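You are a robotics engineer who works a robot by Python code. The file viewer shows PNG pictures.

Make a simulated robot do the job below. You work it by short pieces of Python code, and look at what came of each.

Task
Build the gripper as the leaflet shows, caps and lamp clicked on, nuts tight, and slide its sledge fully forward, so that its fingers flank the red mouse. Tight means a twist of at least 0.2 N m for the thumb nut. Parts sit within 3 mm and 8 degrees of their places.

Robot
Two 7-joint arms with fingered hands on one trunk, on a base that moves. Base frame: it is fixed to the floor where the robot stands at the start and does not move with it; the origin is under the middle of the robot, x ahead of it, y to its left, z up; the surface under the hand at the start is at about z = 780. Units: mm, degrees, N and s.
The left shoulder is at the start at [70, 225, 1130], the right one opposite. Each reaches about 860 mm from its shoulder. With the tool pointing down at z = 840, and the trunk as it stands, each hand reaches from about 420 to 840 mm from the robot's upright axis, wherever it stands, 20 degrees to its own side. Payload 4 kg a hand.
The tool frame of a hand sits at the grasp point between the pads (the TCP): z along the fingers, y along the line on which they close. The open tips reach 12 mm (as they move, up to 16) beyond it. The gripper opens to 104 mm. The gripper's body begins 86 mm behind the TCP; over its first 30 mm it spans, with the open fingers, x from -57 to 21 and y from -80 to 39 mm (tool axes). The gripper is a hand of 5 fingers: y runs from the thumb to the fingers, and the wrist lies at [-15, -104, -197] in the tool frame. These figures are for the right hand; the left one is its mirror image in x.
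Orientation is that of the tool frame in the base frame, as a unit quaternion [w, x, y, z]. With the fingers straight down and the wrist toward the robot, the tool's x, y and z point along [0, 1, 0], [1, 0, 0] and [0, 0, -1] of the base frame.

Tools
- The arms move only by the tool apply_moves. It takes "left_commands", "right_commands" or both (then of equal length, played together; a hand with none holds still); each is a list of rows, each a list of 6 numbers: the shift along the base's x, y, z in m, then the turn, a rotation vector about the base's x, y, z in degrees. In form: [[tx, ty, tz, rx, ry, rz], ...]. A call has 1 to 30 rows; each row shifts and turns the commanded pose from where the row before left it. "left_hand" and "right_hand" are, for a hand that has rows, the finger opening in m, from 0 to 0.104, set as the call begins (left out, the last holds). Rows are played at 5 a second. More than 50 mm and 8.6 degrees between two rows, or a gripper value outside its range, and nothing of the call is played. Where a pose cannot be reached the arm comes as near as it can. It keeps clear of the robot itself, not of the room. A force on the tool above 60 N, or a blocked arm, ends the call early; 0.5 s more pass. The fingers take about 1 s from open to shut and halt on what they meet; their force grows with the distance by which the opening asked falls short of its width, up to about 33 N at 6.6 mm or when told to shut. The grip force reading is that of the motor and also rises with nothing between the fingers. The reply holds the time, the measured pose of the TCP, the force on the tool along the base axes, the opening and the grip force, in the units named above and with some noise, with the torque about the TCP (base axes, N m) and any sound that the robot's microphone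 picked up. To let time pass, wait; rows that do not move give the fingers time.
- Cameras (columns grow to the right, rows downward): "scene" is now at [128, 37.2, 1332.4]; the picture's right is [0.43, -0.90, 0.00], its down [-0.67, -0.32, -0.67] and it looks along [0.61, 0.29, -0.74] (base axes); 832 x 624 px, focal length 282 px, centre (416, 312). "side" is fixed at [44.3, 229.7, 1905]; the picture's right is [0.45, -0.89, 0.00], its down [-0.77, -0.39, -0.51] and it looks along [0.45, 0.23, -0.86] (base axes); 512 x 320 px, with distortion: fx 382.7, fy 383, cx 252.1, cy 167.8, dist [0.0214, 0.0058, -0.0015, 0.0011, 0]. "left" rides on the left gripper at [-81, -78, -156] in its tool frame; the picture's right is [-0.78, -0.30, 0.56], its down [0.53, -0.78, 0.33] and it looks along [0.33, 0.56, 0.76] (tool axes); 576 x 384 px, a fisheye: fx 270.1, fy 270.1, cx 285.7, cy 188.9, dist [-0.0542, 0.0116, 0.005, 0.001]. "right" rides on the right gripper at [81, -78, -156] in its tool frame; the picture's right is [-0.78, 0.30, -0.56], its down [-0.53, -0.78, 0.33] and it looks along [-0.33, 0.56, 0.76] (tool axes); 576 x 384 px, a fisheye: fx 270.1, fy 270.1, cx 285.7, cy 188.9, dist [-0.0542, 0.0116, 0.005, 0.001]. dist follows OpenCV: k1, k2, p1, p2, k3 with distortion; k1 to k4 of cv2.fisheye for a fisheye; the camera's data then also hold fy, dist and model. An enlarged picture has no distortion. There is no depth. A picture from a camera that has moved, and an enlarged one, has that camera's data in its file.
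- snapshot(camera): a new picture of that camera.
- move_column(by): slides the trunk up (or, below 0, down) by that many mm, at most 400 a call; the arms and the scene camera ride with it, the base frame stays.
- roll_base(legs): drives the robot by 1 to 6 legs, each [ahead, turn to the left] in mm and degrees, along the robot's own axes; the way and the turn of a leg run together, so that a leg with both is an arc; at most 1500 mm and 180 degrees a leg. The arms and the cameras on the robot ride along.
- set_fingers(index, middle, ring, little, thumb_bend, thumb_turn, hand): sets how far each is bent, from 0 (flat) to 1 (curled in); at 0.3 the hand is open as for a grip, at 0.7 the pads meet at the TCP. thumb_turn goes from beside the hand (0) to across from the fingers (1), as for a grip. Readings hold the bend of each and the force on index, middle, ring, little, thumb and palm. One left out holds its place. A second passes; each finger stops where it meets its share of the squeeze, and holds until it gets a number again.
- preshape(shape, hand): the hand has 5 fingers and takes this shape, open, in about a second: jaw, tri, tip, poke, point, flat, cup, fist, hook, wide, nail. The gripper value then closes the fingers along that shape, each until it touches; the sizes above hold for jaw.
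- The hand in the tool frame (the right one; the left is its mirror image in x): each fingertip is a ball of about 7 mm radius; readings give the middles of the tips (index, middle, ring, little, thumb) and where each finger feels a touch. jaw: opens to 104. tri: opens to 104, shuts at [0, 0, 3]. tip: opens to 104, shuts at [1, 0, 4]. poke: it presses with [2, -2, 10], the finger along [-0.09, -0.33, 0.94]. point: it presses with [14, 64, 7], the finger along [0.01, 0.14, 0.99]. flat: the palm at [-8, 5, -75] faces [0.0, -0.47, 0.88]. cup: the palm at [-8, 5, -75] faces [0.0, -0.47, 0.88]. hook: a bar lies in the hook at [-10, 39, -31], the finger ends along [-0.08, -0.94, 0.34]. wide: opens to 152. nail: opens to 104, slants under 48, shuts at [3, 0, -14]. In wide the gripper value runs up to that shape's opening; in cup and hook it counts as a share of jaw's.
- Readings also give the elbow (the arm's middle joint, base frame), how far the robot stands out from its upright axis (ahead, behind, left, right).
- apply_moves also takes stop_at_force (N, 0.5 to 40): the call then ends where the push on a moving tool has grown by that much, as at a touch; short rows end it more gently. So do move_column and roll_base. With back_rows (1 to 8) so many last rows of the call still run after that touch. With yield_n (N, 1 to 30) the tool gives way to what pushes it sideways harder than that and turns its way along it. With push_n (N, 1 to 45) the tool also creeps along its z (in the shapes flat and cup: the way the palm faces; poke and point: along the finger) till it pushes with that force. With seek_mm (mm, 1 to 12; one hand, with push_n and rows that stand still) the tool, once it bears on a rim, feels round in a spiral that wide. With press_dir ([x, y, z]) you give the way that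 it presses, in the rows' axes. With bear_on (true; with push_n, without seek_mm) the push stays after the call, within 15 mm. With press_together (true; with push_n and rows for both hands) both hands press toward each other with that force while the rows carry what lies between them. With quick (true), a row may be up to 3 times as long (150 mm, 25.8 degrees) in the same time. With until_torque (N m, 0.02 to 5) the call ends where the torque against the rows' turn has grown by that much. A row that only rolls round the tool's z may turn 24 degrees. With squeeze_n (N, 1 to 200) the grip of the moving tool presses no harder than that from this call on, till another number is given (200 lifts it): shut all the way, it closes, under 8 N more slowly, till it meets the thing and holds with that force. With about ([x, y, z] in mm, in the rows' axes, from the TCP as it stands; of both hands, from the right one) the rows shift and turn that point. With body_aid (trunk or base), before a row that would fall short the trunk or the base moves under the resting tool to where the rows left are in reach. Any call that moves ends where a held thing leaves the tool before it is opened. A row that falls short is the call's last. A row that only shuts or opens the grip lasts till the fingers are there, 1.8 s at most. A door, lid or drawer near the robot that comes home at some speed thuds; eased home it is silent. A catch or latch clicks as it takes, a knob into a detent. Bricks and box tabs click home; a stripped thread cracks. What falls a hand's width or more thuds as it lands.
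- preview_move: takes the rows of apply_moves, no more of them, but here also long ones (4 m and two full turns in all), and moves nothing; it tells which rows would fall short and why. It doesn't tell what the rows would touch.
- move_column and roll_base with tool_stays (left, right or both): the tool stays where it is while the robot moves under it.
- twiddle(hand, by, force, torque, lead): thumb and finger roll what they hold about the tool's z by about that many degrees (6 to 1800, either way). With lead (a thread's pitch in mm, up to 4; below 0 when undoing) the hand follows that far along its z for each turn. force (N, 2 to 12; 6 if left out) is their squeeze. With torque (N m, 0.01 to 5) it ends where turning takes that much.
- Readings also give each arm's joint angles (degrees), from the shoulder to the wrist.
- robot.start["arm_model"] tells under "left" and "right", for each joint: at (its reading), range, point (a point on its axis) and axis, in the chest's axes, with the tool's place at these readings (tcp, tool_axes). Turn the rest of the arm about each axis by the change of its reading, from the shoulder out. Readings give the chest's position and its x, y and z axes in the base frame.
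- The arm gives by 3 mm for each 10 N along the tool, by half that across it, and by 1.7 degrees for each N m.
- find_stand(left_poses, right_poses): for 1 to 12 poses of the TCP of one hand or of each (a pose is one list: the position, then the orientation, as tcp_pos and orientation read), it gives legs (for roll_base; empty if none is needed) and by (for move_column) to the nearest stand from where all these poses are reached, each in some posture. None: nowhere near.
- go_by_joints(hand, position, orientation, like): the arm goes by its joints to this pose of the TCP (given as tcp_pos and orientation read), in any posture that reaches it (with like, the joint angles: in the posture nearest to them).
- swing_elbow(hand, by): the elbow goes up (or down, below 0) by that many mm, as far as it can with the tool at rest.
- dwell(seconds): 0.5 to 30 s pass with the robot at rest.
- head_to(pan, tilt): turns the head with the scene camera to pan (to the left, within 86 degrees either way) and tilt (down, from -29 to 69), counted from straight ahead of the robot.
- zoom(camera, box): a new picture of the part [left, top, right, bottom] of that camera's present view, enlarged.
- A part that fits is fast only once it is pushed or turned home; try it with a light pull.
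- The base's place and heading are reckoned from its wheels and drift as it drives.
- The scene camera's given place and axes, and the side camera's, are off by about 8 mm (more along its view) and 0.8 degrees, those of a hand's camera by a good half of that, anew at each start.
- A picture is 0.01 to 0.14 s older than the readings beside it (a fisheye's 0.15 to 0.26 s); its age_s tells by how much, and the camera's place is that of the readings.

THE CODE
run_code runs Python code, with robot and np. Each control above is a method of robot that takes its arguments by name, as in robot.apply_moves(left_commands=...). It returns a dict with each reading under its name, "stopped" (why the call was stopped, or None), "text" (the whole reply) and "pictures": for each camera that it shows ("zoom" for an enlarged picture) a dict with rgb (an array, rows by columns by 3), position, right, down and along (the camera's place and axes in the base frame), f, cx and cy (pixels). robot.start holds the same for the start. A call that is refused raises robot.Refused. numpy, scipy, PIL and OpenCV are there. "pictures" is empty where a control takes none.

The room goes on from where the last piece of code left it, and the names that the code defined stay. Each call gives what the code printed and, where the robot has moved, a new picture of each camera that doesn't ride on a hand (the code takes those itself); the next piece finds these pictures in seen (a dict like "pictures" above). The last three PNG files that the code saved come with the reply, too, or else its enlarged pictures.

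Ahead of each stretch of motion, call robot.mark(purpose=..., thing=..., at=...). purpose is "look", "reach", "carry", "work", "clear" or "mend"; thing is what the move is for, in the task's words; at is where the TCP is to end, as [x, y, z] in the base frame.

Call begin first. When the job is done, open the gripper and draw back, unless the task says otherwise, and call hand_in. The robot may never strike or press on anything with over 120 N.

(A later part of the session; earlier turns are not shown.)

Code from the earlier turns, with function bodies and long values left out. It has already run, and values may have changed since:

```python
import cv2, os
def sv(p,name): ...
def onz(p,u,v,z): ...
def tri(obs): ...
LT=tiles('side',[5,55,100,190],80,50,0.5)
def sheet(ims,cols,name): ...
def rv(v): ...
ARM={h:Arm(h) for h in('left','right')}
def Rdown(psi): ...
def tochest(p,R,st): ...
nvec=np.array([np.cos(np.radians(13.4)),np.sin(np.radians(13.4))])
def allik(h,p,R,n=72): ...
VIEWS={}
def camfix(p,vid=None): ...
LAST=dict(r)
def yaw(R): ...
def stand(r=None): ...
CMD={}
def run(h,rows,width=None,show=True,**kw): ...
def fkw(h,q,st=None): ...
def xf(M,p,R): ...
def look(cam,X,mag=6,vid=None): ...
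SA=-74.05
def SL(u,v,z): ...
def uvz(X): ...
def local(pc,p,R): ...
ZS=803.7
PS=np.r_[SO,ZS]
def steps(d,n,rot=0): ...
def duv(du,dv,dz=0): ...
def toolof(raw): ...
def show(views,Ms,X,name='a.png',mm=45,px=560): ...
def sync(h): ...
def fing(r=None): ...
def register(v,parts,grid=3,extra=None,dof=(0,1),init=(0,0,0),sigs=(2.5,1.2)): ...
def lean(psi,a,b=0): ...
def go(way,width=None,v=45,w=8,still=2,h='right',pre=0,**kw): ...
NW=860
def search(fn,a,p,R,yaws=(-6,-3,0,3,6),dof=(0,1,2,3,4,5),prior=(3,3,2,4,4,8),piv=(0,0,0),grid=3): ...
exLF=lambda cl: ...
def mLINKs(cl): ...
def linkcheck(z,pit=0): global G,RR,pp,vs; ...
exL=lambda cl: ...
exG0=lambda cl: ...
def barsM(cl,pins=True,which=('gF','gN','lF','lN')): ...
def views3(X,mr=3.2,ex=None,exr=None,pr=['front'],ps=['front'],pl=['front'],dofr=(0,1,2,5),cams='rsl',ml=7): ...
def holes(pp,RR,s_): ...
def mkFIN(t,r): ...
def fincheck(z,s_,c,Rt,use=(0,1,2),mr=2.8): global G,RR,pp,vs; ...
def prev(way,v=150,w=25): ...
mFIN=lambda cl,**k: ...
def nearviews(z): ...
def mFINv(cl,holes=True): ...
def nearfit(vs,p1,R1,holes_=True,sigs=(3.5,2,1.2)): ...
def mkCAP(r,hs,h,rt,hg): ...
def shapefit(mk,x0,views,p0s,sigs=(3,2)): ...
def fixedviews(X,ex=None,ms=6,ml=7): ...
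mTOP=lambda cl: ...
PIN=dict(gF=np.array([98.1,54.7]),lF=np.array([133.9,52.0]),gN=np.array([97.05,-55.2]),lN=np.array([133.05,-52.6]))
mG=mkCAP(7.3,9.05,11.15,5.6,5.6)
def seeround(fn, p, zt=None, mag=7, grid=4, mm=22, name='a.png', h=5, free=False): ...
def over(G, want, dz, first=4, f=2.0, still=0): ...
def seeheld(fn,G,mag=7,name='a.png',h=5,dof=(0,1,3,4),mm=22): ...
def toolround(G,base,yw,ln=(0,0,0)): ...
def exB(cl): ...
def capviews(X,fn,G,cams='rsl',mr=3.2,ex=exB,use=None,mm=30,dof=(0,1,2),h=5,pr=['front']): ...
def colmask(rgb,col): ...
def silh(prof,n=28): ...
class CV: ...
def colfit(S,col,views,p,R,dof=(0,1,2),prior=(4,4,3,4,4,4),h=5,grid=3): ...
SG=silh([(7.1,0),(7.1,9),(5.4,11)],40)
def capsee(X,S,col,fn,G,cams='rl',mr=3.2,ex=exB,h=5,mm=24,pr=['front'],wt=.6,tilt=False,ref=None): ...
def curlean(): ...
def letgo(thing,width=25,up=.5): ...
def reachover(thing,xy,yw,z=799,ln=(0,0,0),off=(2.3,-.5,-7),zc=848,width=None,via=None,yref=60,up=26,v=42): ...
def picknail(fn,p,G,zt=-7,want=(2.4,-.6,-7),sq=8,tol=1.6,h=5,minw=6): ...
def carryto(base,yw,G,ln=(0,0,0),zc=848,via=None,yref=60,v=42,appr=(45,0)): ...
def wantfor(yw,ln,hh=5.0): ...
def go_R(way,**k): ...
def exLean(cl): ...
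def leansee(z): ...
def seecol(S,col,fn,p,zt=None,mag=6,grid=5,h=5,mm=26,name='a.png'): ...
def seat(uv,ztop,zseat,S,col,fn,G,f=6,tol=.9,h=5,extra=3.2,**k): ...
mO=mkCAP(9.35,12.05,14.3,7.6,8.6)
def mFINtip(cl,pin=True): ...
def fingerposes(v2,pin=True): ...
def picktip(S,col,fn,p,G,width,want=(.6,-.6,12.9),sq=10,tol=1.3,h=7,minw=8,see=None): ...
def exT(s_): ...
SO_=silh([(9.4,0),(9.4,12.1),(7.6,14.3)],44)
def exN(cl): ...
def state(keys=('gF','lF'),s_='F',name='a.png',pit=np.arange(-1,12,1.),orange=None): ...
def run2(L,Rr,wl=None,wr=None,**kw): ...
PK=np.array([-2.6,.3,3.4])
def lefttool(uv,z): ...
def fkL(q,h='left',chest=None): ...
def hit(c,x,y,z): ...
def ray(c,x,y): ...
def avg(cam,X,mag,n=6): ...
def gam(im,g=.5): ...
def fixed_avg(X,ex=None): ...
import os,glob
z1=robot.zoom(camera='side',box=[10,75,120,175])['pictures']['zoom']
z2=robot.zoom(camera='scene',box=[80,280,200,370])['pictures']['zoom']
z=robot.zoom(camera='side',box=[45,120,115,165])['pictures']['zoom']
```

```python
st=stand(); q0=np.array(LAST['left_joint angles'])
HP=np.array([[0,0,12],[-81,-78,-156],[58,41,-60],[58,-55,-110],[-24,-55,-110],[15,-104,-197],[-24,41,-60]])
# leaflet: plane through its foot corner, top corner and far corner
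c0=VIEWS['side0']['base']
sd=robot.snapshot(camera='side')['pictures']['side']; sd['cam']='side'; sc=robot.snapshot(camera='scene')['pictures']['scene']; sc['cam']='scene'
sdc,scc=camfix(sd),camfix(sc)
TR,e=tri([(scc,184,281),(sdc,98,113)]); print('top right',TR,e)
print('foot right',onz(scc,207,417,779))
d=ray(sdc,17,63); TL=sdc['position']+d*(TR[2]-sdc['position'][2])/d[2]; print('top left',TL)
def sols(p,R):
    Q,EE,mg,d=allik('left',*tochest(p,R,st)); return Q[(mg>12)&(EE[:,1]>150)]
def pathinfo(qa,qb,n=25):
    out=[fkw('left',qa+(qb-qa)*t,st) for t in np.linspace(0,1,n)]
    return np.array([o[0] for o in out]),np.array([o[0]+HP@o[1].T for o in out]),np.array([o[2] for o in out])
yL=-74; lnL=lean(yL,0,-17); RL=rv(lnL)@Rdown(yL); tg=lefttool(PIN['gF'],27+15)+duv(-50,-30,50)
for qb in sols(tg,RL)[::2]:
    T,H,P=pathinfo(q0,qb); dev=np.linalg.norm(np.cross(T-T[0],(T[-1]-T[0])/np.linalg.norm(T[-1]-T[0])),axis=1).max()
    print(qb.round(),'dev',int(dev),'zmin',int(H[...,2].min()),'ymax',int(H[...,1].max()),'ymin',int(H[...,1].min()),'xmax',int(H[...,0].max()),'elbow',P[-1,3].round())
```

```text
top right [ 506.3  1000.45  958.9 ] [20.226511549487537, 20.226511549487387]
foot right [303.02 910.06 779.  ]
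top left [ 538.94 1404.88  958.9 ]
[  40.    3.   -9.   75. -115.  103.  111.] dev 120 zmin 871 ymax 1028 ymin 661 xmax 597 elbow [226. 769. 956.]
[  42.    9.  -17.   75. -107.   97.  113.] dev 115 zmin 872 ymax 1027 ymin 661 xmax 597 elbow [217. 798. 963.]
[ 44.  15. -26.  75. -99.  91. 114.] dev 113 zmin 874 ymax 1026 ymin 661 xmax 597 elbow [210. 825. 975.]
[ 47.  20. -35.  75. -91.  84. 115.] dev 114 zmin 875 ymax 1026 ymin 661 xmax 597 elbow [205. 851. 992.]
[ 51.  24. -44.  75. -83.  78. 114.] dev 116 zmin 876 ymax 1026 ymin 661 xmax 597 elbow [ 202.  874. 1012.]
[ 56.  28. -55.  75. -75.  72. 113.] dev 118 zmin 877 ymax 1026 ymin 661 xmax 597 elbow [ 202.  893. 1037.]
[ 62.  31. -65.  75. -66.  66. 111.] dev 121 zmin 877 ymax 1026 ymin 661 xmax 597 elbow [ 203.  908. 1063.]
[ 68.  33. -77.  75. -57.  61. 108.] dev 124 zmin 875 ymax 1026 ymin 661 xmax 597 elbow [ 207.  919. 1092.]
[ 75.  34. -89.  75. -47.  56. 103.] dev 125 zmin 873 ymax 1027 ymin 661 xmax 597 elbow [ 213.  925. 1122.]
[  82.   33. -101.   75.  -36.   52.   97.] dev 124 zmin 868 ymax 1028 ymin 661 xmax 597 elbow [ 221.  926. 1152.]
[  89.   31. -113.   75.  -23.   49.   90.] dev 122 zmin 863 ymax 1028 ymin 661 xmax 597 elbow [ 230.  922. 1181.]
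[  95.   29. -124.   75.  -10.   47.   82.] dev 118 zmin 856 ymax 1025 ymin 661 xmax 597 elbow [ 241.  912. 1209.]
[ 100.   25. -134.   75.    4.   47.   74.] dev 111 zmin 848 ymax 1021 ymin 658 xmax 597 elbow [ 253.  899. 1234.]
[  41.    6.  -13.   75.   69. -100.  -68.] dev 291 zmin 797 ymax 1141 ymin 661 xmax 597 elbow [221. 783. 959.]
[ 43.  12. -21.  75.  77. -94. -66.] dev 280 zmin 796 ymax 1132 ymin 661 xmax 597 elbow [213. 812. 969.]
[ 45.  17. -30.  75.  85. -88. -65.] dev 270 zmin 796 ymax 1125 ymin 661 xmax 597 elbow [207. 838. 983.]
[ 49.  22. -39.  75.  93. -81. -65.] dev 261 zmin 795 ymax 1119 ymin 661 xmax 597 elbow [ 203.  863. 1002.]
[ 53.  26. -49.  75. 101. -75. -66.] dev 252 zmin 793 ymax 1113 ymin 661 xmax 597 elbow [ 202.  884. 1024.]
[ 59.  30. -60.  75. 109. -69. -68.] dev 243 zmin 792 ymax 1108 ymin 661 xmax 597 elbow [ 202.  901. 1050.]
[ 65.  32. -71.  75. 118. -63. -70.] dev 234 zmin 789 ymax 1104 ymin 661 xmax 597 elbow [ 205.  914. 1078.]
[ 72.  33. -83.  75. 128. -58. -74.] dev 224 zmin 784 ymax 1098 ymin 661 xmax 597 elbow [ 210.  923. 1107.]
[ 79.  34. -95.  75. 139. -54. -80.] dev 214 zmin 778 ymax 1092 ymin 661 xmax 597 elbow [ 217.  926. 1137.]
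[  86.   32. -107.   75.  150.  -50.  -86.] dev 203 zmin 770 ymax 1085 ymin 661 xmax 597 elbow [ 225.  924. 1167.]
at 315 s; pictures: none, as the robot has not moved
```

```python
z1['cam']='side'; z2['cam']='scene'
TR,e=tri([(camfix(z2),699,6),(camfix(z1),411,147)]); print('top right',TR,e)
lt=[dict(t,cam='side') for t in LT]
FRt=onz(camfix(lt[13]),(545-309)/.6,(563-388)/.6,779); FLt=onz(camfix(lt[6]),58/.6,(334-194)/.6,779); print('feet',FRt,FLt, 'stand tip',onz(camfix(lt[14]),(851-618)/.6,(405-388)/.6,779))
nL=np.cross(FLt-FRt,TR-FRt); nL/=np.linalg.norm(nL); print(nL)
def onplane(c,x,y): d=ray(c,x,y); return c['position']+d*((FRt-c['position'])@nL)/(d@nL)
print('TR by plane',onplane(camfix(lt[7]),(573-309)/.6,(256-194)/.6),'TL',onplane(camfix(lt[0]),40/.6,25/.6))
TL=FLt+TR-FRt
LP=np.array([FRt+(FLt-FRt)*a+(TR-FRt)*b for a in np.linspace(0,1,22) for b in np.linspace(0,1,14)])
from scipy.spatial import cKDTree
KT=cKDTree(LP)
def armpts(o):
    x,R,P=o; pts=[(x+R@h,r) for h,r in zip(HP,(12,34,12,15,15,48,12))]+[(x+R@np.array([0,-60,-130.]),50),(x+R@np.array([0,-58,0.]),10),(x+R@np.array([0,58,0.]),10)]
    for a,b in((P[1],P[3]),(P[3],P[5])): pts+=[(a+(b-a)*t,58) for t in np.linspace(0,1,7)]
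    return np.array([p for p,r in pts]),np.array([r for p,r in pts])
RA=armpts(fkw('right',np.array(LAST['right_joint angles']),st)); xr,Rr=CMD['right']; RA=(np.vstack([RA[0][10:],xr+Rr@[81,-78,-156],xr+Rr@[-15,-104,-197],xr+Rr@[0,-40,-90],xr+Rr@[0,20,-40]]),np.r_[RA[1][10:],34,48,45,30])
def clear(qa,qb,n=21):
    cl=cr=cz=cw=999; T=[]
    for t in np.linspace(0,1,n):
        o=fkw('left',qa+(qb-qa)*t,st); X,r=armpts(o); T.append(o[0])
        cl=min(cl,(KT.query(X)[0]-r).min()); cr=min(cr,(np.linalg.norm(X[:,None]-RA[0][None],axis=2)-r[:,None]-RA[1][None]).min()); cz=min(cz,(X[:,2]-r).min()); cw=min(cw,(NW-X[:,:2]@nvec-r).min())
    T=np.array(T); dev=np.linalg.norm(np.cross(T-T[0],(T[-1]-T[0])/np.linalg.norm(T[-1]-T[0])),axis=1).max()
    return dict(leaf=int(cl),right=int(cr),z=int(cz),wall=int(cw),dev=int(dev))
print('now',clear(q0,q0+.01))
for qb in sols(tg,RL)[4:26:3]: print(qb.round(),clear(q0,qb))
```

```text
top right [ 448.57  883.35 1045.92] [0.40718740690386335, 0.40718740690408245]
feet [302.21 905.   779.  ] [ 348.48 1324.48  779.  ] stand tip [490.82 883.66 779.  ]
[ 0.87 -0.1  -0.48]
TR by plane [ 448.26  883.74 1045.3 ] TL [ 494.77 1298.7  1046.6 ]
now {'leaf': 60, 'right': 200, 'z': 880, 'wall': 298, 'dev': 0}
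[ 44.  15. -26.  75. -99.  91. 114.] {'leaf': -49, 'right': 12, 'z': 847, 'wall': 108, 'dev': 114}
[ 49.  22. -39.  75. -87.  81. 115.] {'leaf': -50, 'right': 12, 'z': 848, 'wall': 108, 'dev': 115}
[ 56.  28. -55.  75. -75.  72. 113.] {'leaf': -51, 'right': 12, 'z': 847, 'wall': 108, 'dev': 118}
[ 65.  32. -71.  75. -62.  63. 110.] {'leaf': -50, 'right': 12, 'z': 844, 'wall': 108, 'dev': 122}
[ 75.  34. -89.  75. -47.  56. 103.] {'leaf': -43, 'right': 12, 'z': 839, 'wall': 108, 'dev': 125}
[  86.   32. -107.   75.  -30.   50.   94.] {'leaf': -48, 'right': 12, 'z': 831, 'wall': 108, 'dev': 124}
[  95.   29. -124.   75.  -10.   47.   82.] {'leaf': -46, 'right': 12, 'z': 820, 'wall': 108, 'dev': 117}
[  40.    3.   -9.   75.   65. -103.  -69.] {'leaf': -48, 'right': 12, 'z': 785, 'wall': 99, 'dev': 297}
at 315 s; pictures: none, as the robot has not moved
```

```python
def armpts(o):
    x,R,P=o; pts=[(x+R@h,r) for h,r in zip(HP,(10,30,10,12,12,48,10))]+[(x+R@np.array([12,-50,-130.]),48)]
    for a,b in((P[1],P[3]),(P[3],P[5])): pts+=[(a+(b-a)*t,55) for t in np.linspace(0,1,7)]
    return np.array([p for p,r in pts]),np.array([r for p,r in pts])
for yL_,b_ in((-74,-17),(-60,-17),(-90,-17),(-74,-30)):
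    ln_=lean(yL_,0,b_); R_=rv(ln_)@Rdown(yL_); t_=SL(*PIN['gF'],ZS+34)-R_@PK; S_=sols(t_,R_)
    if not len(S_): print(yL_,b_,'none'); continue
    qb=S_[np.argmin(np.abs(S_[:,0]-70)+np.abs(S_[:,4]+50)*.2)]; X,r=armpts(fkw('left',qb,st)); D=np.linalg.norm(X[:,None]-RA[0][None],axis=2)-r[:,None]-RA[1][None]
    i,j=np.unravel_index(D.argmin(),D.shape); print(yL_,b_,qb.round(),int(D.min()),i,j,uvz(X[i]).round(),uvz(RA[0][j]).round(),clear(qb,qb+.01))
print(ARM['left'].rng)
```

```text
-74 -17 [ 69.  20. -87.  58. -49.  56.  97.] 30 6 16 [118.  33. 910.] [197.   8. 932.] {'leaf': 6, 'right': 30, 'z': 819, 'wall': 77, 'dev': 0}
-60 -17 [ 70.  27. -93.  71. -52.  37. 112.] 28 6 16 [123.  39. 910.] [197.   8. 932.] {'leaf': 5, 'right': 28, 'z': 819, 'wall': 75, 'dev': 0}
-90 -17 [ 70.   9. -86.  36. -47.  77.  81.] 35 6 16 [112.  28. 910.] [197.   8. 932.] {'leaf': 18, 'right': 35, 'z': 819, 'wall': 40, 'dev': 0}
-74 -30 [ 70.  20. -99.  51. -18.  58.  76.] 45 6 16 [102.  33. 913.] [197.   8. 932.] {'leaf': -9, 'right': 45, 'z': 820, 'wall': 78, 'dev': 0}
[[ -66.  170.]
 [ -23.  147.]
 [-147.  147.]
 [   2.  144.]
 [-164.  164.]
 [-115.  115.]
 [-172.  172.]]
at 315 s; pictures: none, as the robot has not moved
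```

```python
sync('right'); p0=CMD['right'][0]
yw=SA-3.9+180; ln=lean(yw,0,8); Rt=rv(ln)@Rdown(yw)
IT=np.array([0.,50,3.5]); TT=np.array([0.,-50,2.5])
print('thumb above index by',(Rt@(TT-IT))[2],yw)
tg=SL(99,53.5,ZS+1.7+31.6+7+12)-Rt@IT
robot.mark(purpose='mend',thing='far green cap and orange cap, to press both with two fingers',at=[float(x) for x in tg-[0,0,16]])
run('right',steps([0,0,12],2),show=False)
r=go([(p0+[0,0,30],20,ln*0),((p0+tg)/2+[0,0,26],62,ln*.5),(tg,yw,ln)],width=86,v=40,w=8,still=3); fing()
a=avg('left',SL(150,48,ZS+35),6,2); b=avg('right',SL(150,48,ZS+30),2.6,2); c=avg('scene',SL(150,48,ZS+35),6,2)
sheet([gam(a[1]['rgb'],.7),gam(b[1]['rgb'],.7),gam(c[1]['rgb'],.7)],3,'a.png')
```

```text
thumb above index by 14.907578164748118 102.05
rows 16 wall 80
t=319.4 stop=None p=[585.3 596.7 866.6] yaw=101.48 tilt=[-7.54 -1.8 ] F=[-0.8, 0.0, 0.6] T=[-0.01, 0.01, 0.03] w=84.0 g=0.0 ff=[0.1, 0.1, 0.1, 0.0, 0.0, 0.1]
   q=[81.6, 28.1, -98.0, 80.2, 100.2, -51.3, -33.0] chest z=1195.1
   >> right joints allow a turn about the tool's z of: [200.0, -80.0]
   cmd-meas [ 0.6   0.84 -0.18]
   tips [[0.1, 49.9, 3.5], [-8.4, -4.1, -46.9], [-25.3, -8.7, -55.6], [-35.7, -8.0, -61.8], [0.0, -50.9, 3.5]] 
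   touch None [0.1, 0.1, 0.1, 0.0, 0.0, 0.1] [0.37, 0.93, 0.95, 0.96, 0.38, 0.98]
at 319 s; pictures: scene, side
```

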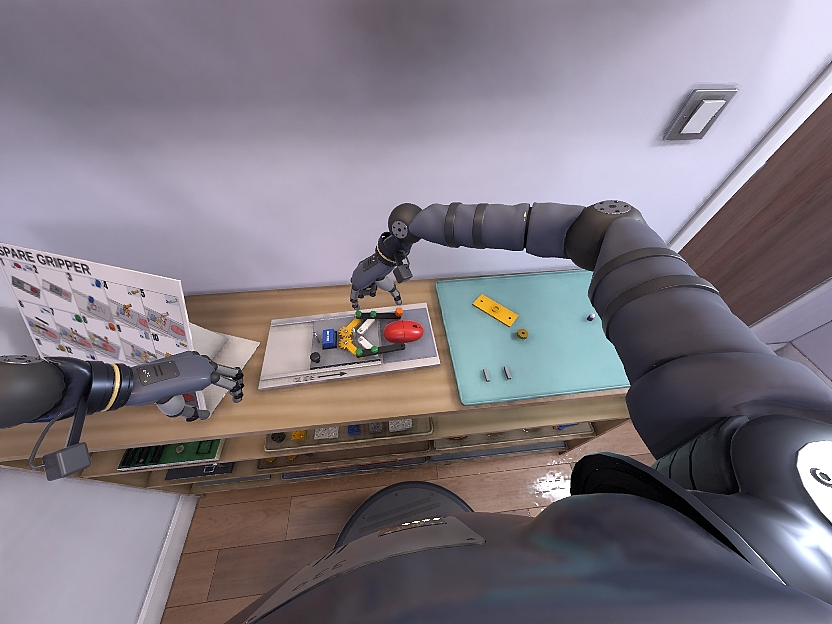

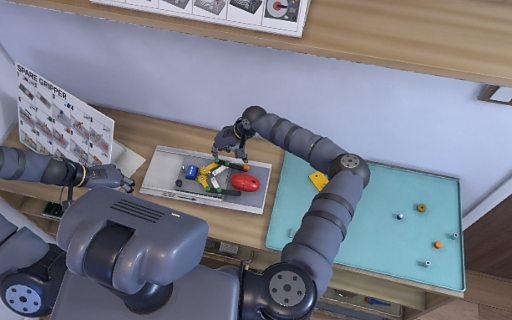

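```python
def ballM(cl,c,r=7):
    d=cl-c; d/=np.linalg.norm(d); a=np.cross(d,[0,0,1]); a/=np.linalg.norm(a); b=np.cross(a,d); t=np.linspace(0,2*np.pi,40)
    return np.c_[c+r*(np.cos(t)[:,None]*a+np.sin(t)[:,None]*b),np.zeros((40,3))]
def twoviews(s_,name='a.png',mm=75,oz=17):
    sg=1 if s_=='F' else -1
    v2=fixedviews(SL(135,35*sg,ZS+22),ex=exN if s_=='F' else None,ms=6,ml=6)
    vr=register(look('right',SL(135,25*sg,ZS+20),2.3),['front'],extra=exB,dof=(0,1,2,5),init=(0,1,1.5),grid=3.5); print('reg right',vr[3:])
    vs=[vr]+v2; tq,tR=toolof(vr[1]); T=np.array(LAST['right_fingertips'])[[0,4]]
    W=np.array([PS+rv([0,0,-vr[4]])@(tq+tR@t-PS-vr[3]) for t in T]); print('index',uvz(W[0])-[0,0,ZS+7],'thumb',uvz(W[1])-[0,0,ZS+7],'(ball bottoms)')
    return vs,W
vs,W=twoviews('F')
g,Qg,c=colfit(SG,'green',vs,SL(100,52.5,ZS+20),np.eye(3),dof=(0,1,2,3,4),prior=(4,4,8,6,6,6),grid=1.5); print('green',uvz(g)-[0,0,ZS],'top',uvz(g+11*Qg[:,2])-[0,0,ZS],c)
q,Q,c=colfit(SO_,'orange',vs,SL(201,46,ZS+17),np.eye(3),dof=(0,1,2,3,4),prior=(5,5,6,10,10,10),h=7,grid=2); print('orange',uvz(q)-[0,0,ZS],'top',uvz(q+14.3*Q[:,2])-[0,0,ZS],c)
Ms=[np.vstack([ballM(v[0]['position'],W[0]),ballM(v[0]['position'],W[1]),xf(mO(local(v[0],q,Q)),q,Q),xf(mG(local(v[0],g,Qg)),g,Qg)]) for v in vs]
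show(vs[:2],Ms[:2],SL(150,50,ZS+35),mm=72,px=960,name='a.png'); show(vs[2:],Ms[2:],SL(145,50,ZS+40),mm=62,px=1000,name='b.png')
```

```text
[array([ 1.24, -0.3 ,  1.55]), array([0.28, 0.73, 3.75])]
reg right (array([-0.09, -1.34,  2.01]), np.float64(-0.2628003978613691))
index [98.81 51.67 42.22] thumb [198.44  44.82  55.98] (ball bottoms)
green [100.39  52.12  21.04] top [100.35  51.23  32.01] [1.22, 2.37, 0.6]
orange [199.64  44.54  18.18] top [201.06  43.7   32.39] [3.21, 3.31, 1.46]
at 319 s; pictures: a.png, b.png
```

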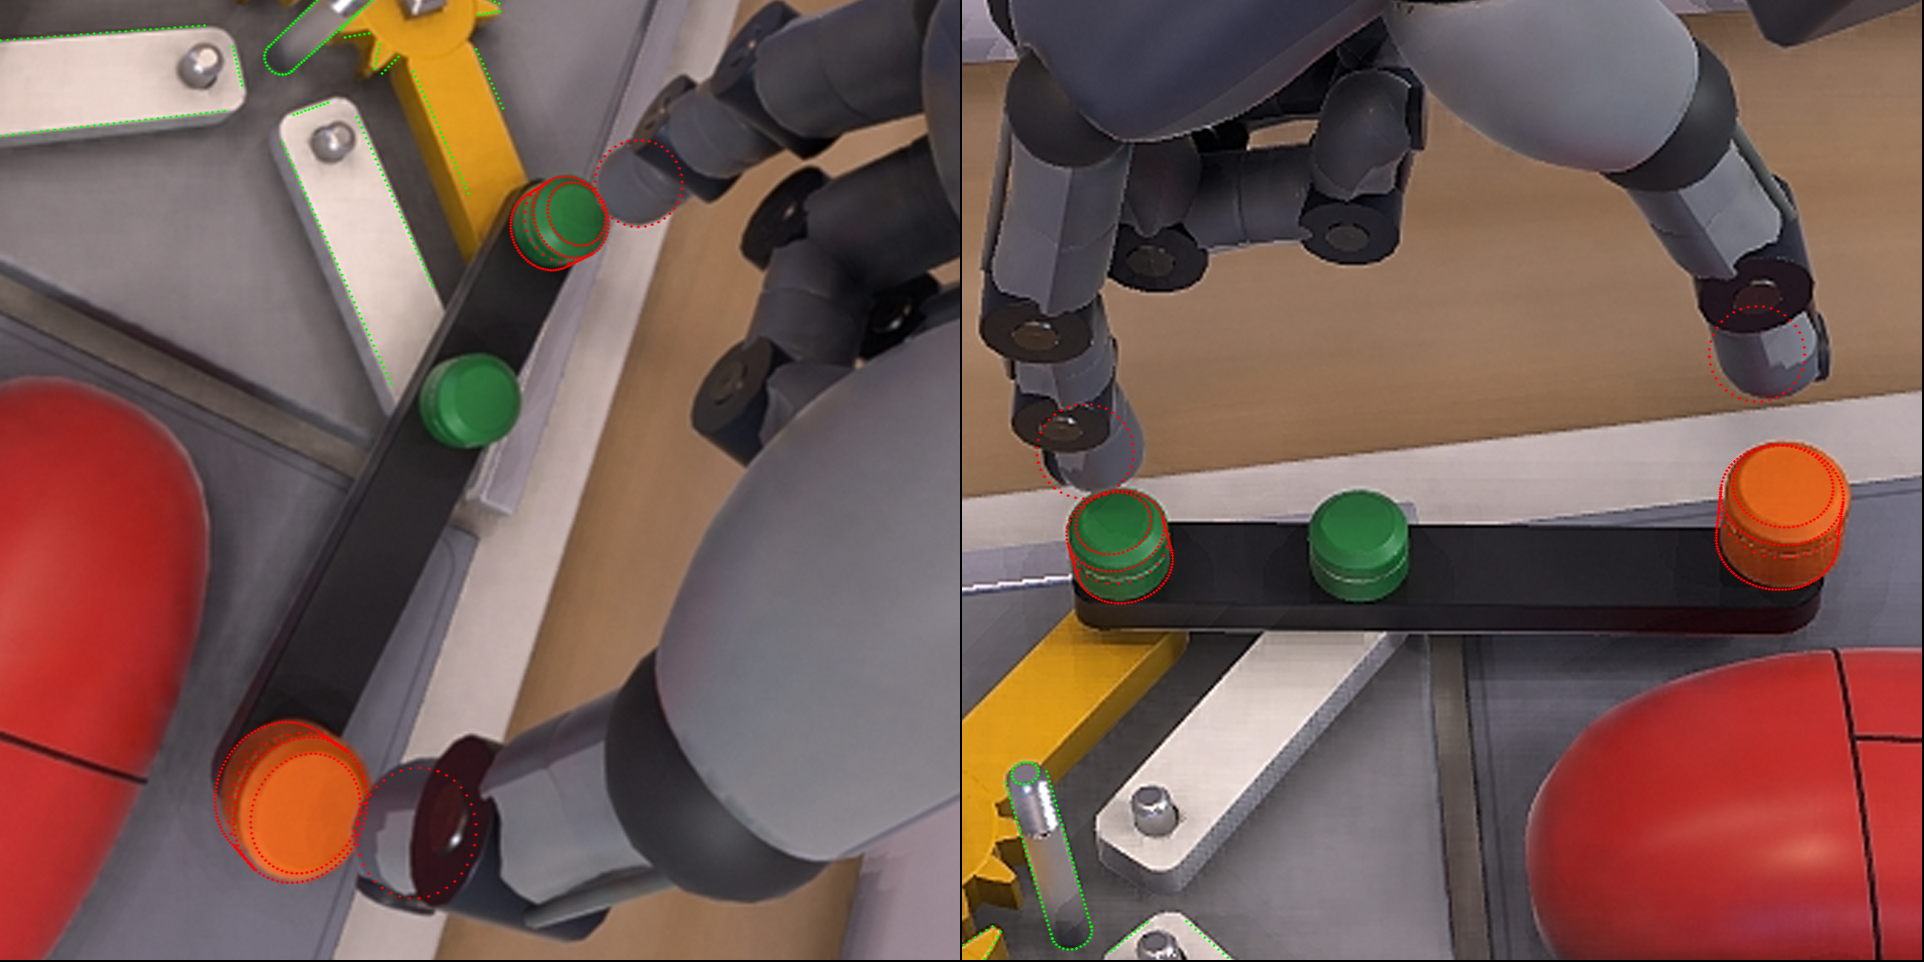

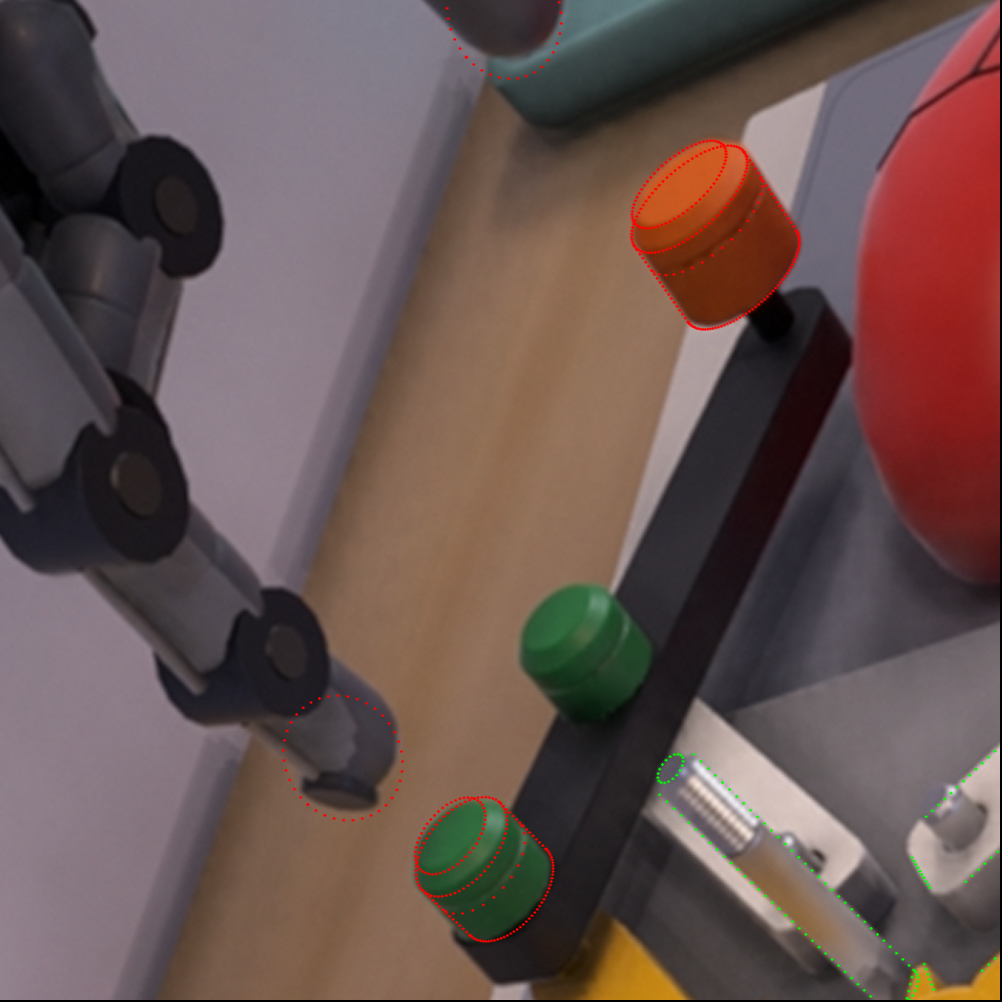

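```python
r=run('right',steps(duv(-.3,.8,-9),2)+steps(duv(0,0,-12),6),stop_at_force=7); fing()
def twostate(s_,oz,gz,off=(1.3,0,1.5),name='a.png'):
    vs,W=twoviews(s_); W=W+duv(*off)
    g,Qg,c=colfit(SG,'green',vs[1:],SL(*(PIN['g'+s_]+[1,-1 if s_=='F' else 0]),ZS+gz),np.eye(3),dof=(0,1,2,3,4),prior=(4,4,8,3,3,3),grid=1.5); print('gear cap',uvz(g)-[0,0,ZS],c)
    l,Ql,c=colfit(SG,'green',vs[1:],SL(*(PIN['l'+s_]+[1,-1 if s_=='F' else 0]),ZS+16.2),np.eye(3),dof=(0,1,2,3,4),prior=(4,4,8,3,3,3),grid=1.5); print('link cap',uvz(l)-[0,0,ZS],c)
    q,Q,c=colfit(SO_,'orange',vs[1:],SL(199,45.5 if s_=='F' else -48,ZS+oz),np.eye(3),dof=(0,1,2,3,4),prior=(5,5,6,6,6,6),h=7,grid=2); print('orange',uvz(q)-[0,0,ZS],'top',uvz(q+14.3*Q[:,2])-[0,0,ZS],c)
    Ms=[np.vstack([ballM(v[0]['position'],W[0]),ballM(v[0]['position'],W[1]),xf(mO(local(v[0],q,Q)),q,Q),xf(mG(local(v[0],g,Qg)),g,Qg),xf(mG(local(v[0],l,Ql)),l,Ql)]) for v in vs]
    sg=1 if s_=='F' else -1
    show(vs[1:],Ms[1:],SL(148,50*sg,ZS+27),mm=66,px=960,name=name); show(vs[:1],Ms[:1],SL(152,50*sg,ZS+27),mm=75,px=800,name='b.png'); return vs,W,g,q,Q
_=twostate('F',24,16.5)
```

```text
t=321.5 stop=None p=[585.6 596.1 848.8] yaw=101.60 tilt=[-6.85 -1.73] F=[1.1, -0.9, 6.3] T=[0.32, 0.12, 0.0] w=84.0 g=0.0 ff=[6.1, 0.0, 0.0, 0.1, 0.1, 0.0]
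   q=[79.4, 27.7, -97.8, 78.8, 99.5, -49.6, -34.4] chest z=1193.0
   >> right joints allow a turn about the tool's z of: [200.0, -70.0]
   cmd-meas [ 0.99  1.94 -3.38]
   tips [[0.1, 49.9, 3.5], [-8.4, -4.1, -46.9], [-25.3, -8.7, -55.6], [-35.7, -8.0, -61.8], [0.0, -50.9, 3.5]] 
   touch [[2.7, 54.5, 9.6], None, None, None, None] [6.1, 0.0, 0.0, 0.1, 0.1, 0.0] [0.36, 0.93, 0.95, 0.96, 0.38, 0.98]
[array([ 1.2 , -0.28,  1.55]), array([-1.33,  0.51,  3.75])]
reg right (array([-0.32,  0.5 ,  2.57]), np.float64(-0.09457586687145181))
index [99.27 52.98 26.47] thumb [198.99  45.49  39.1 ] (ball bottoms)
gear cap [99.57 53.5  16.44] [1.14, 0.59]
link cap [134.87  51.03  16.05] [2.69, 0.67]
orange [198.5   46.76  23.71] top [198.15  45.79  37.97] [6.08, 0.6]
at 322 s; pictures: scene, side, a.png, b.png
```

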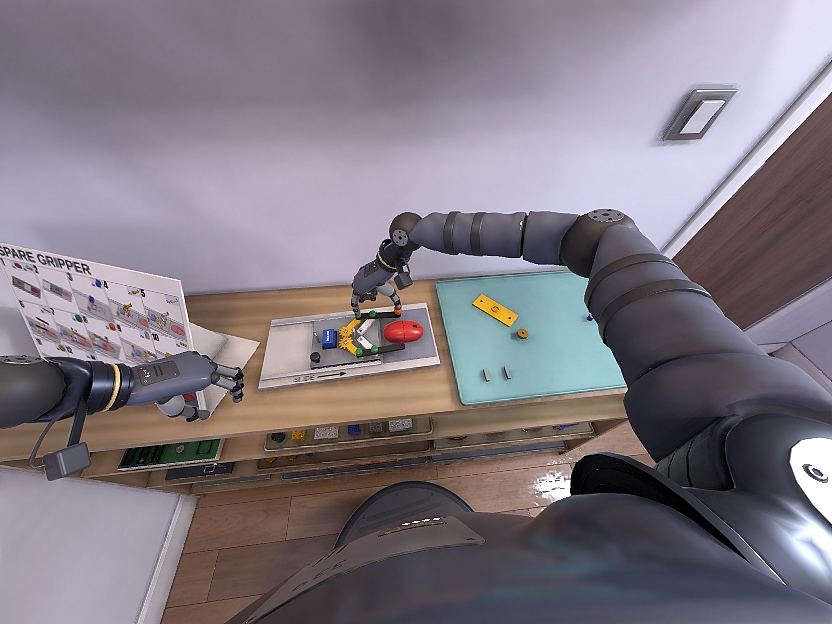

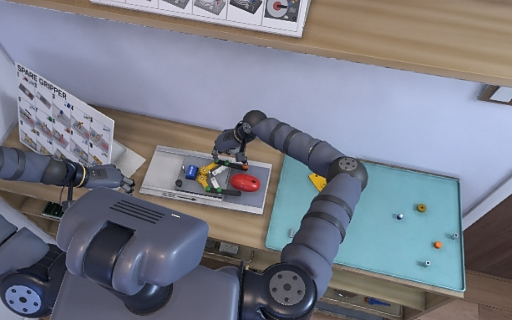

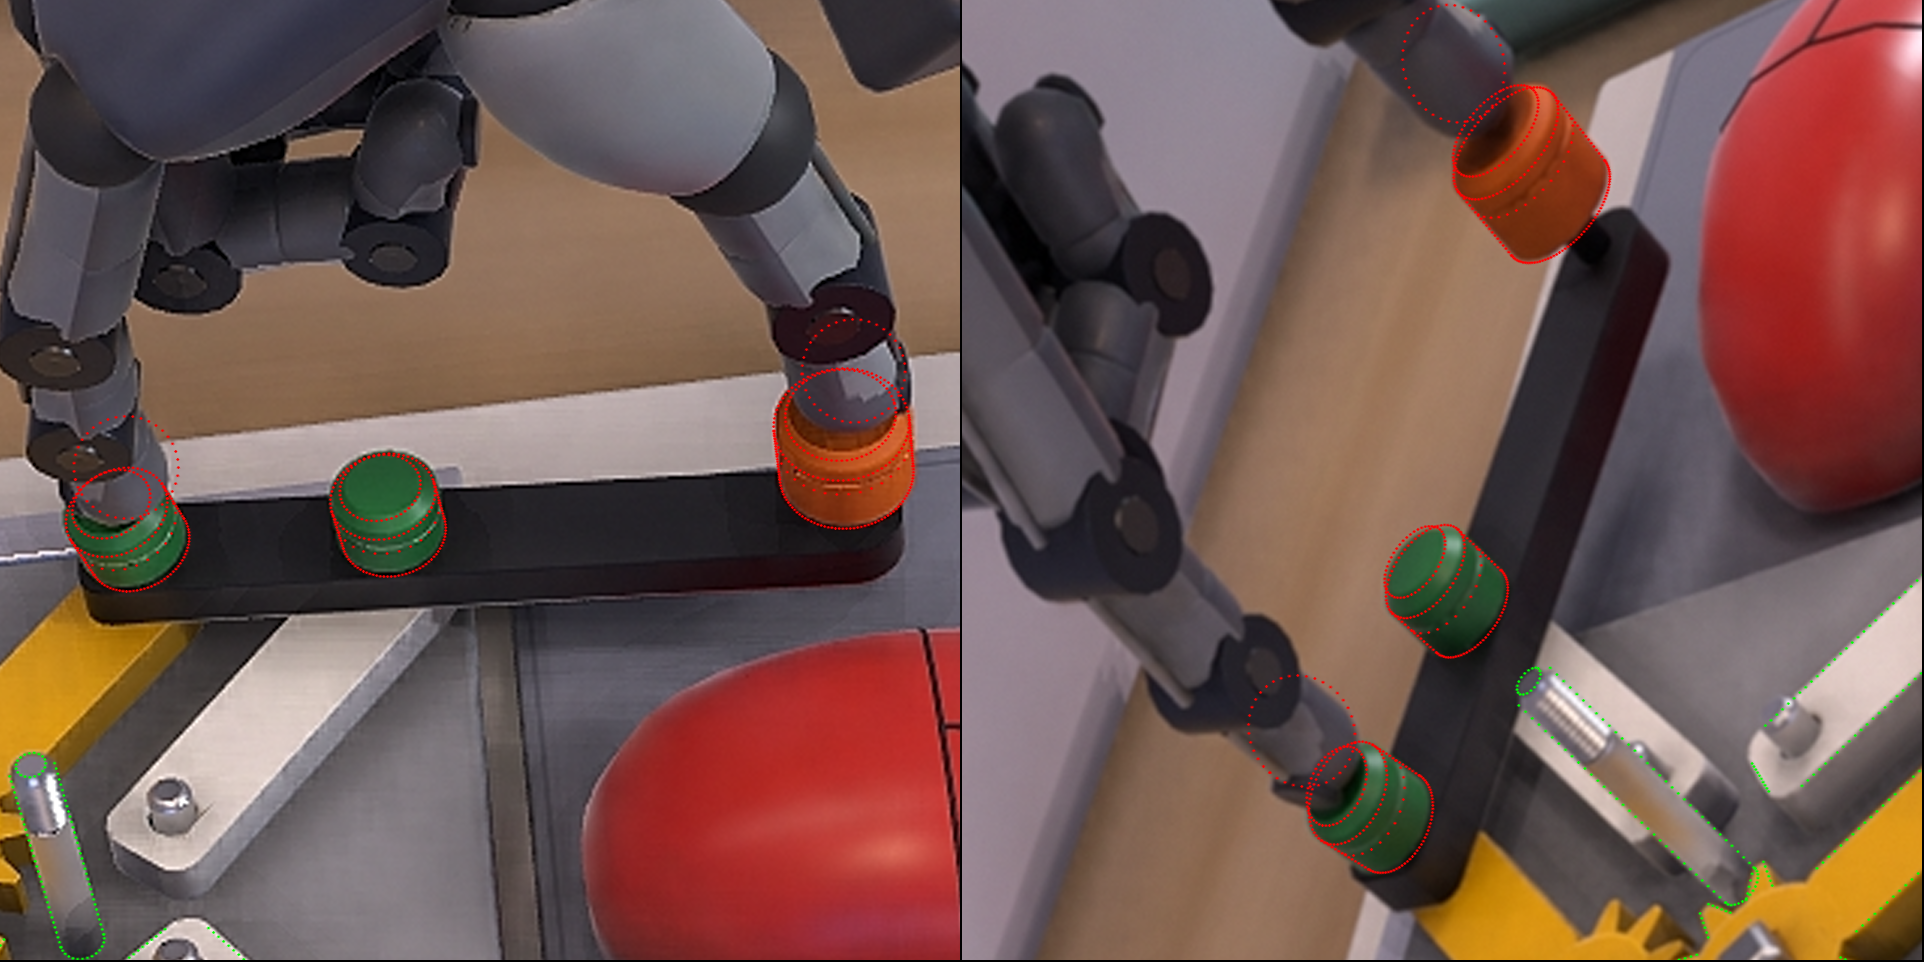

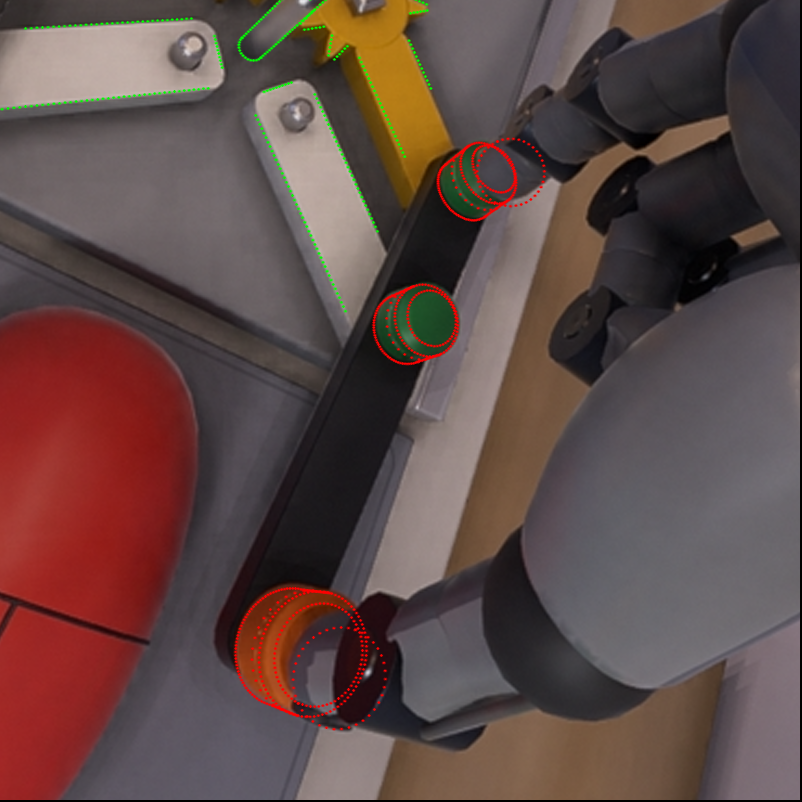

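```python
r=run('right',steps(duv(0,.3,-3.2),4)+[[0]*6]*2,stop_at_force=9); fing()
_=twostate('F',23,16.2,off=(0,0,0))
```

```text
t=323.2 stop=None p=[585.4 597.3 849.2] yaw=101.70 tilt=[-6.27 -1.8 ] F=[-1.7, -3.7, 11.9] T=[0.55, 0.15, 0.06] w=85.1 g=0.1 ff=[11.4, 0.1, 0.0, 0.0, 0.0, 0.0]
   q=[78.9, 27.7, -97.3, 78.3, 100.0, -49.5, -35.3] chest z=1193.3
   >> right joints allow a turn about the tool's z of: [200.0, -70.0]
   >> heard: snap
   cmd-meas [ 1.48  0.83 -6.98]
   tips [[-0.5, 49.1, 3.8], [-8.4, -4.1, -46.9], [-25.3, -8.7, -55.6], [-35.7, -8.0, -61.8], [0.0, -50.9, 3.5]] 
   touch [[3.1, 55.4, 10.1], None, None, None, None] [11.4, 0.1, 0.0, 0.0, 0.0, 0.0] [0.37, 0.93, 0.95, 0.96, 0.38, 0.98]
[array([ 1.3 , -0.35,  1.55]), array([-1.86,  1.02,  3.75])]
reg right (array([-0.21,  0.2 ,  3.02]), np.float64(0.02663975528901119))
index [99.26 53.69 26.15] thumb [198.28  45.76  37.75] (ball bottoms)
gear cap [99.52 53.62 15.85] [1.03, 0.62]
link cap [134.93  51.09  15.98] [2.27, 0.59]
orange [198.34  47.16  23.47] top [198.24  46.34  37.75] [2.77, 0.69]
at 323 s; pictures: scene, side, a.png, b.png
```

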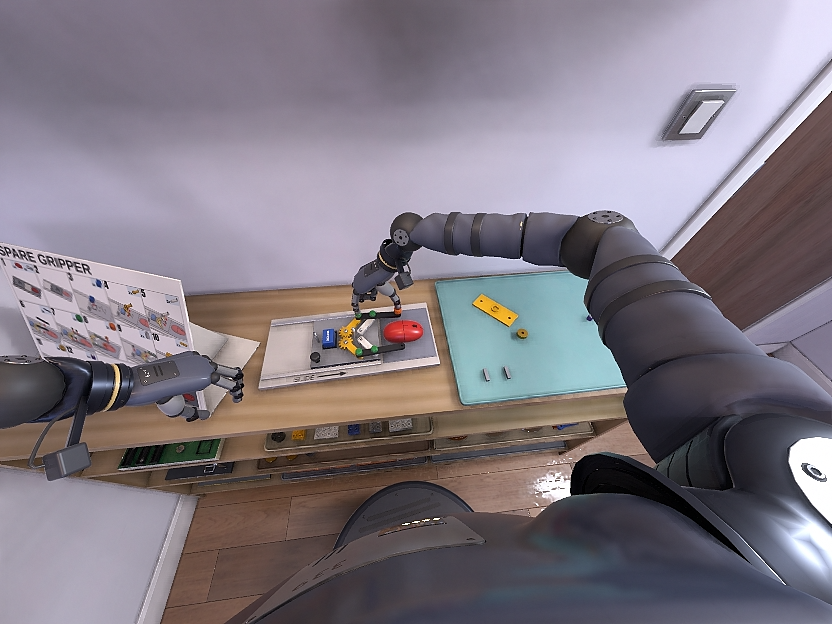

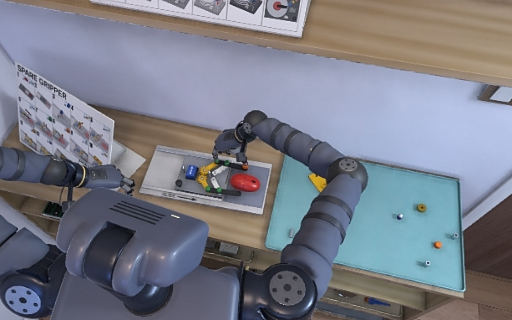

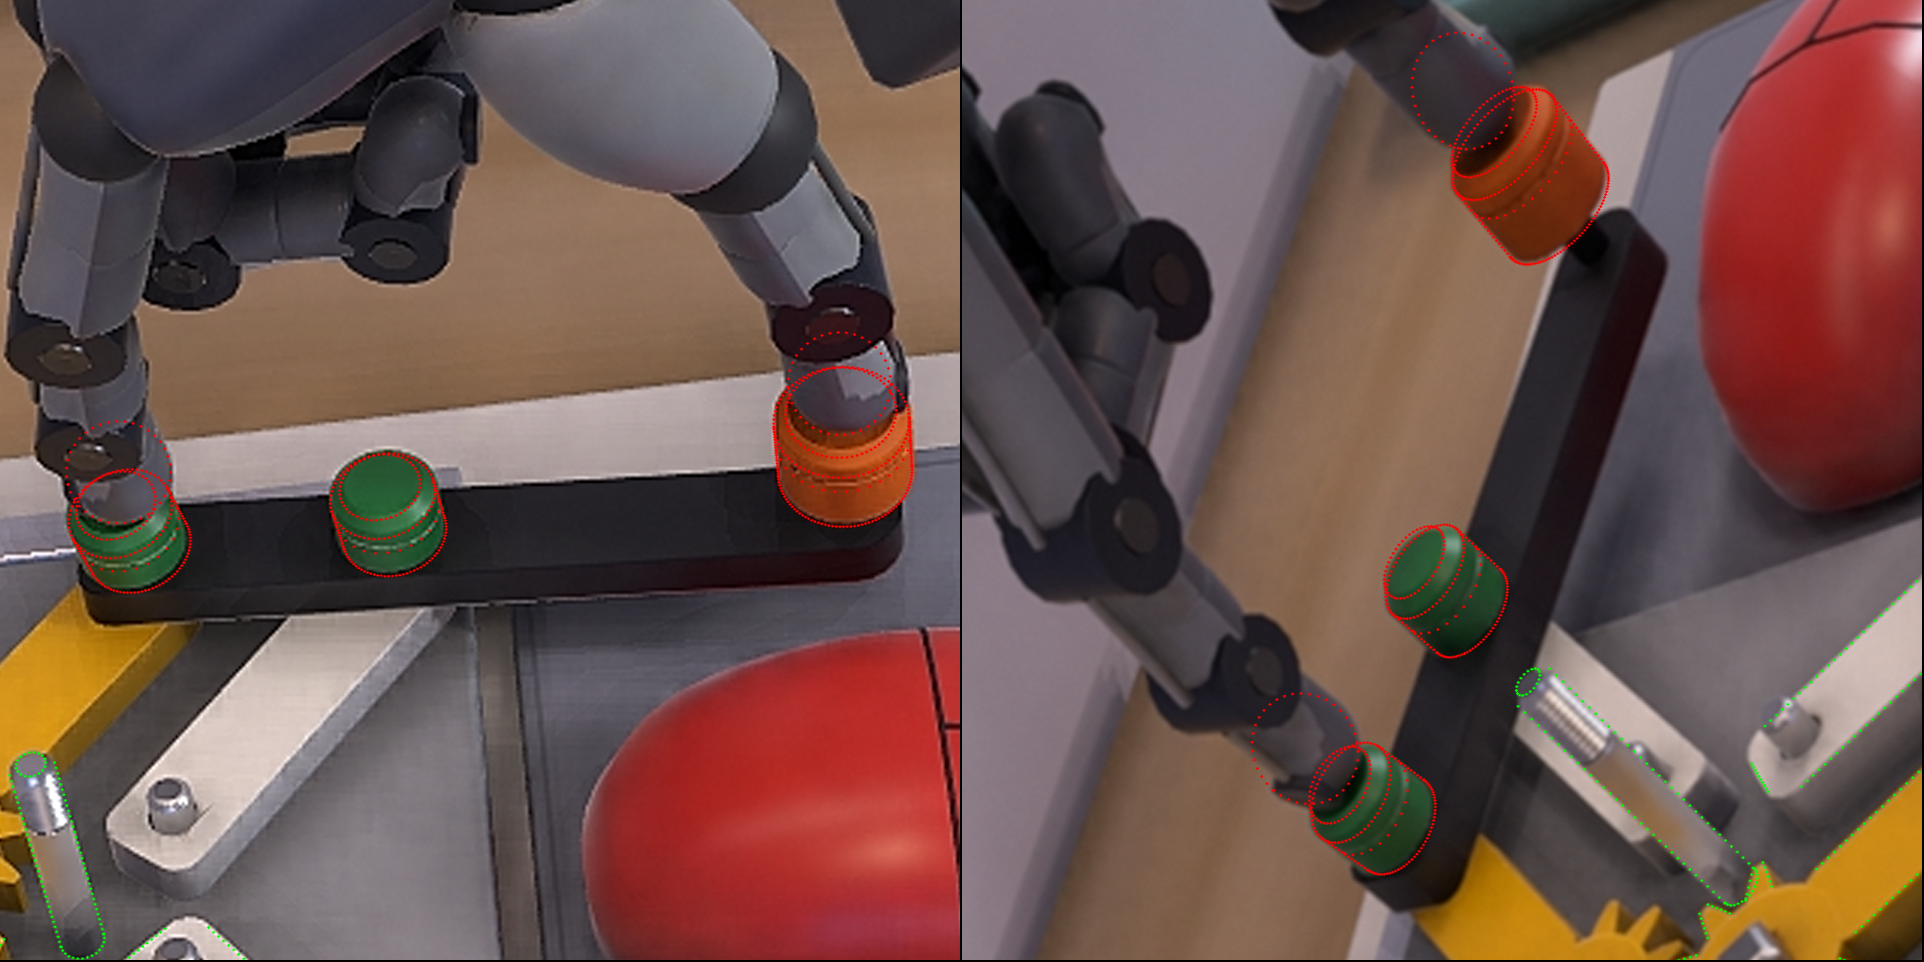

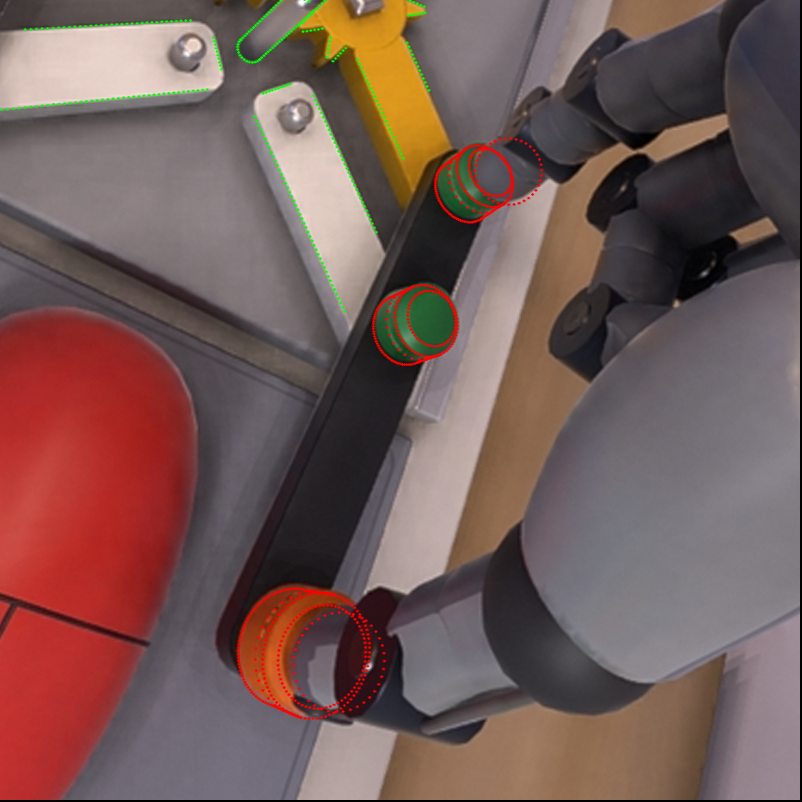

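```python
robot.mark(purpose='work',thing='orange cap on the far finger tip',at=[float(x) for x in CMD['right'][0]+[0,0,-1]])
def roll(deg,n,d=(0,0,0),dyaw=0,still=2,**kw):
    p,R=CMD['right']; ax=Rdown(yaw(R))[:,0]; piv=R@np.array([0,52.,8]); rows=[]; a=(-deg*ax+[0,0,dyaw])/n
    for i in range(n):
        q=rv(a)@piv; rows.append([float(x) for x in np.r_[(piv-q+np.array(d)/n)/1000,a]]); piv=q
    r=run('right',rows+[[0]*6]*still,**kw); fing(); return r
r=roll(2.2,5,d=duv(.6,0,-1),dyaw=.3)
_=twostate('F',21,16.2,off=(0,0,0))
```

```text
t=325.1 stop=None p=[587.6 595.8 845.7] yaw=102.29 tilt=[-4.47 -1.29] F=[-0.3, -3.1, 12.6] T=[0.46, 0.16, 0.09] w=92.6 g=0.0 ff=[10.7, 0.1, 0.0, 0.1, 1.3, 0.1]
   q=[78.6, 28.6, -97.6, 78.2, 102.4, -47.9, -38.3] chest z=1193.9
   >> right joints allow a turn about the tool's z of: [200.0, -70.0]
   cmd-meas [-0.18  1.27 -6.42]
   tips [[-0.4, 51.3, 4.9], [-8.4, -4.1, -46.9], [-25.3, -8.7, -55.6], [-35.7, -8.0, -61.8], [0.3, -51.3, 2.5]] 
   touch [[2.1, 55.5, 8.6], None, None, None, [1.2, -49.1, 8.5]] [10.7, 0.1, 0.0, 0.1, 1.3, 0.1] [0.34, 0.93, 0.95, 0.96, 0.36, 0.98]
[array([ 1.18, -0.17,  1.55]), array([-2.24,  1.34,  3.75])]
reg right (array([-0.59,  1.67,  2.03]), np.float64(0.36180991081832303))
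index [99.05 54.71 23.53] thumb [200.79  46.7   34.37] (ball bottoms)
gear cap [98.14 54.61 15.77] [1.11, 0.61]
link cap [134.66  51.21  15.84] [2.35, 0.61]
orange [197.65  46.85  20.75] top [199.25  47.84  34.92] [0.72, 0.58]
at 326 s; pictures: scene, side, a.png, b.png
```

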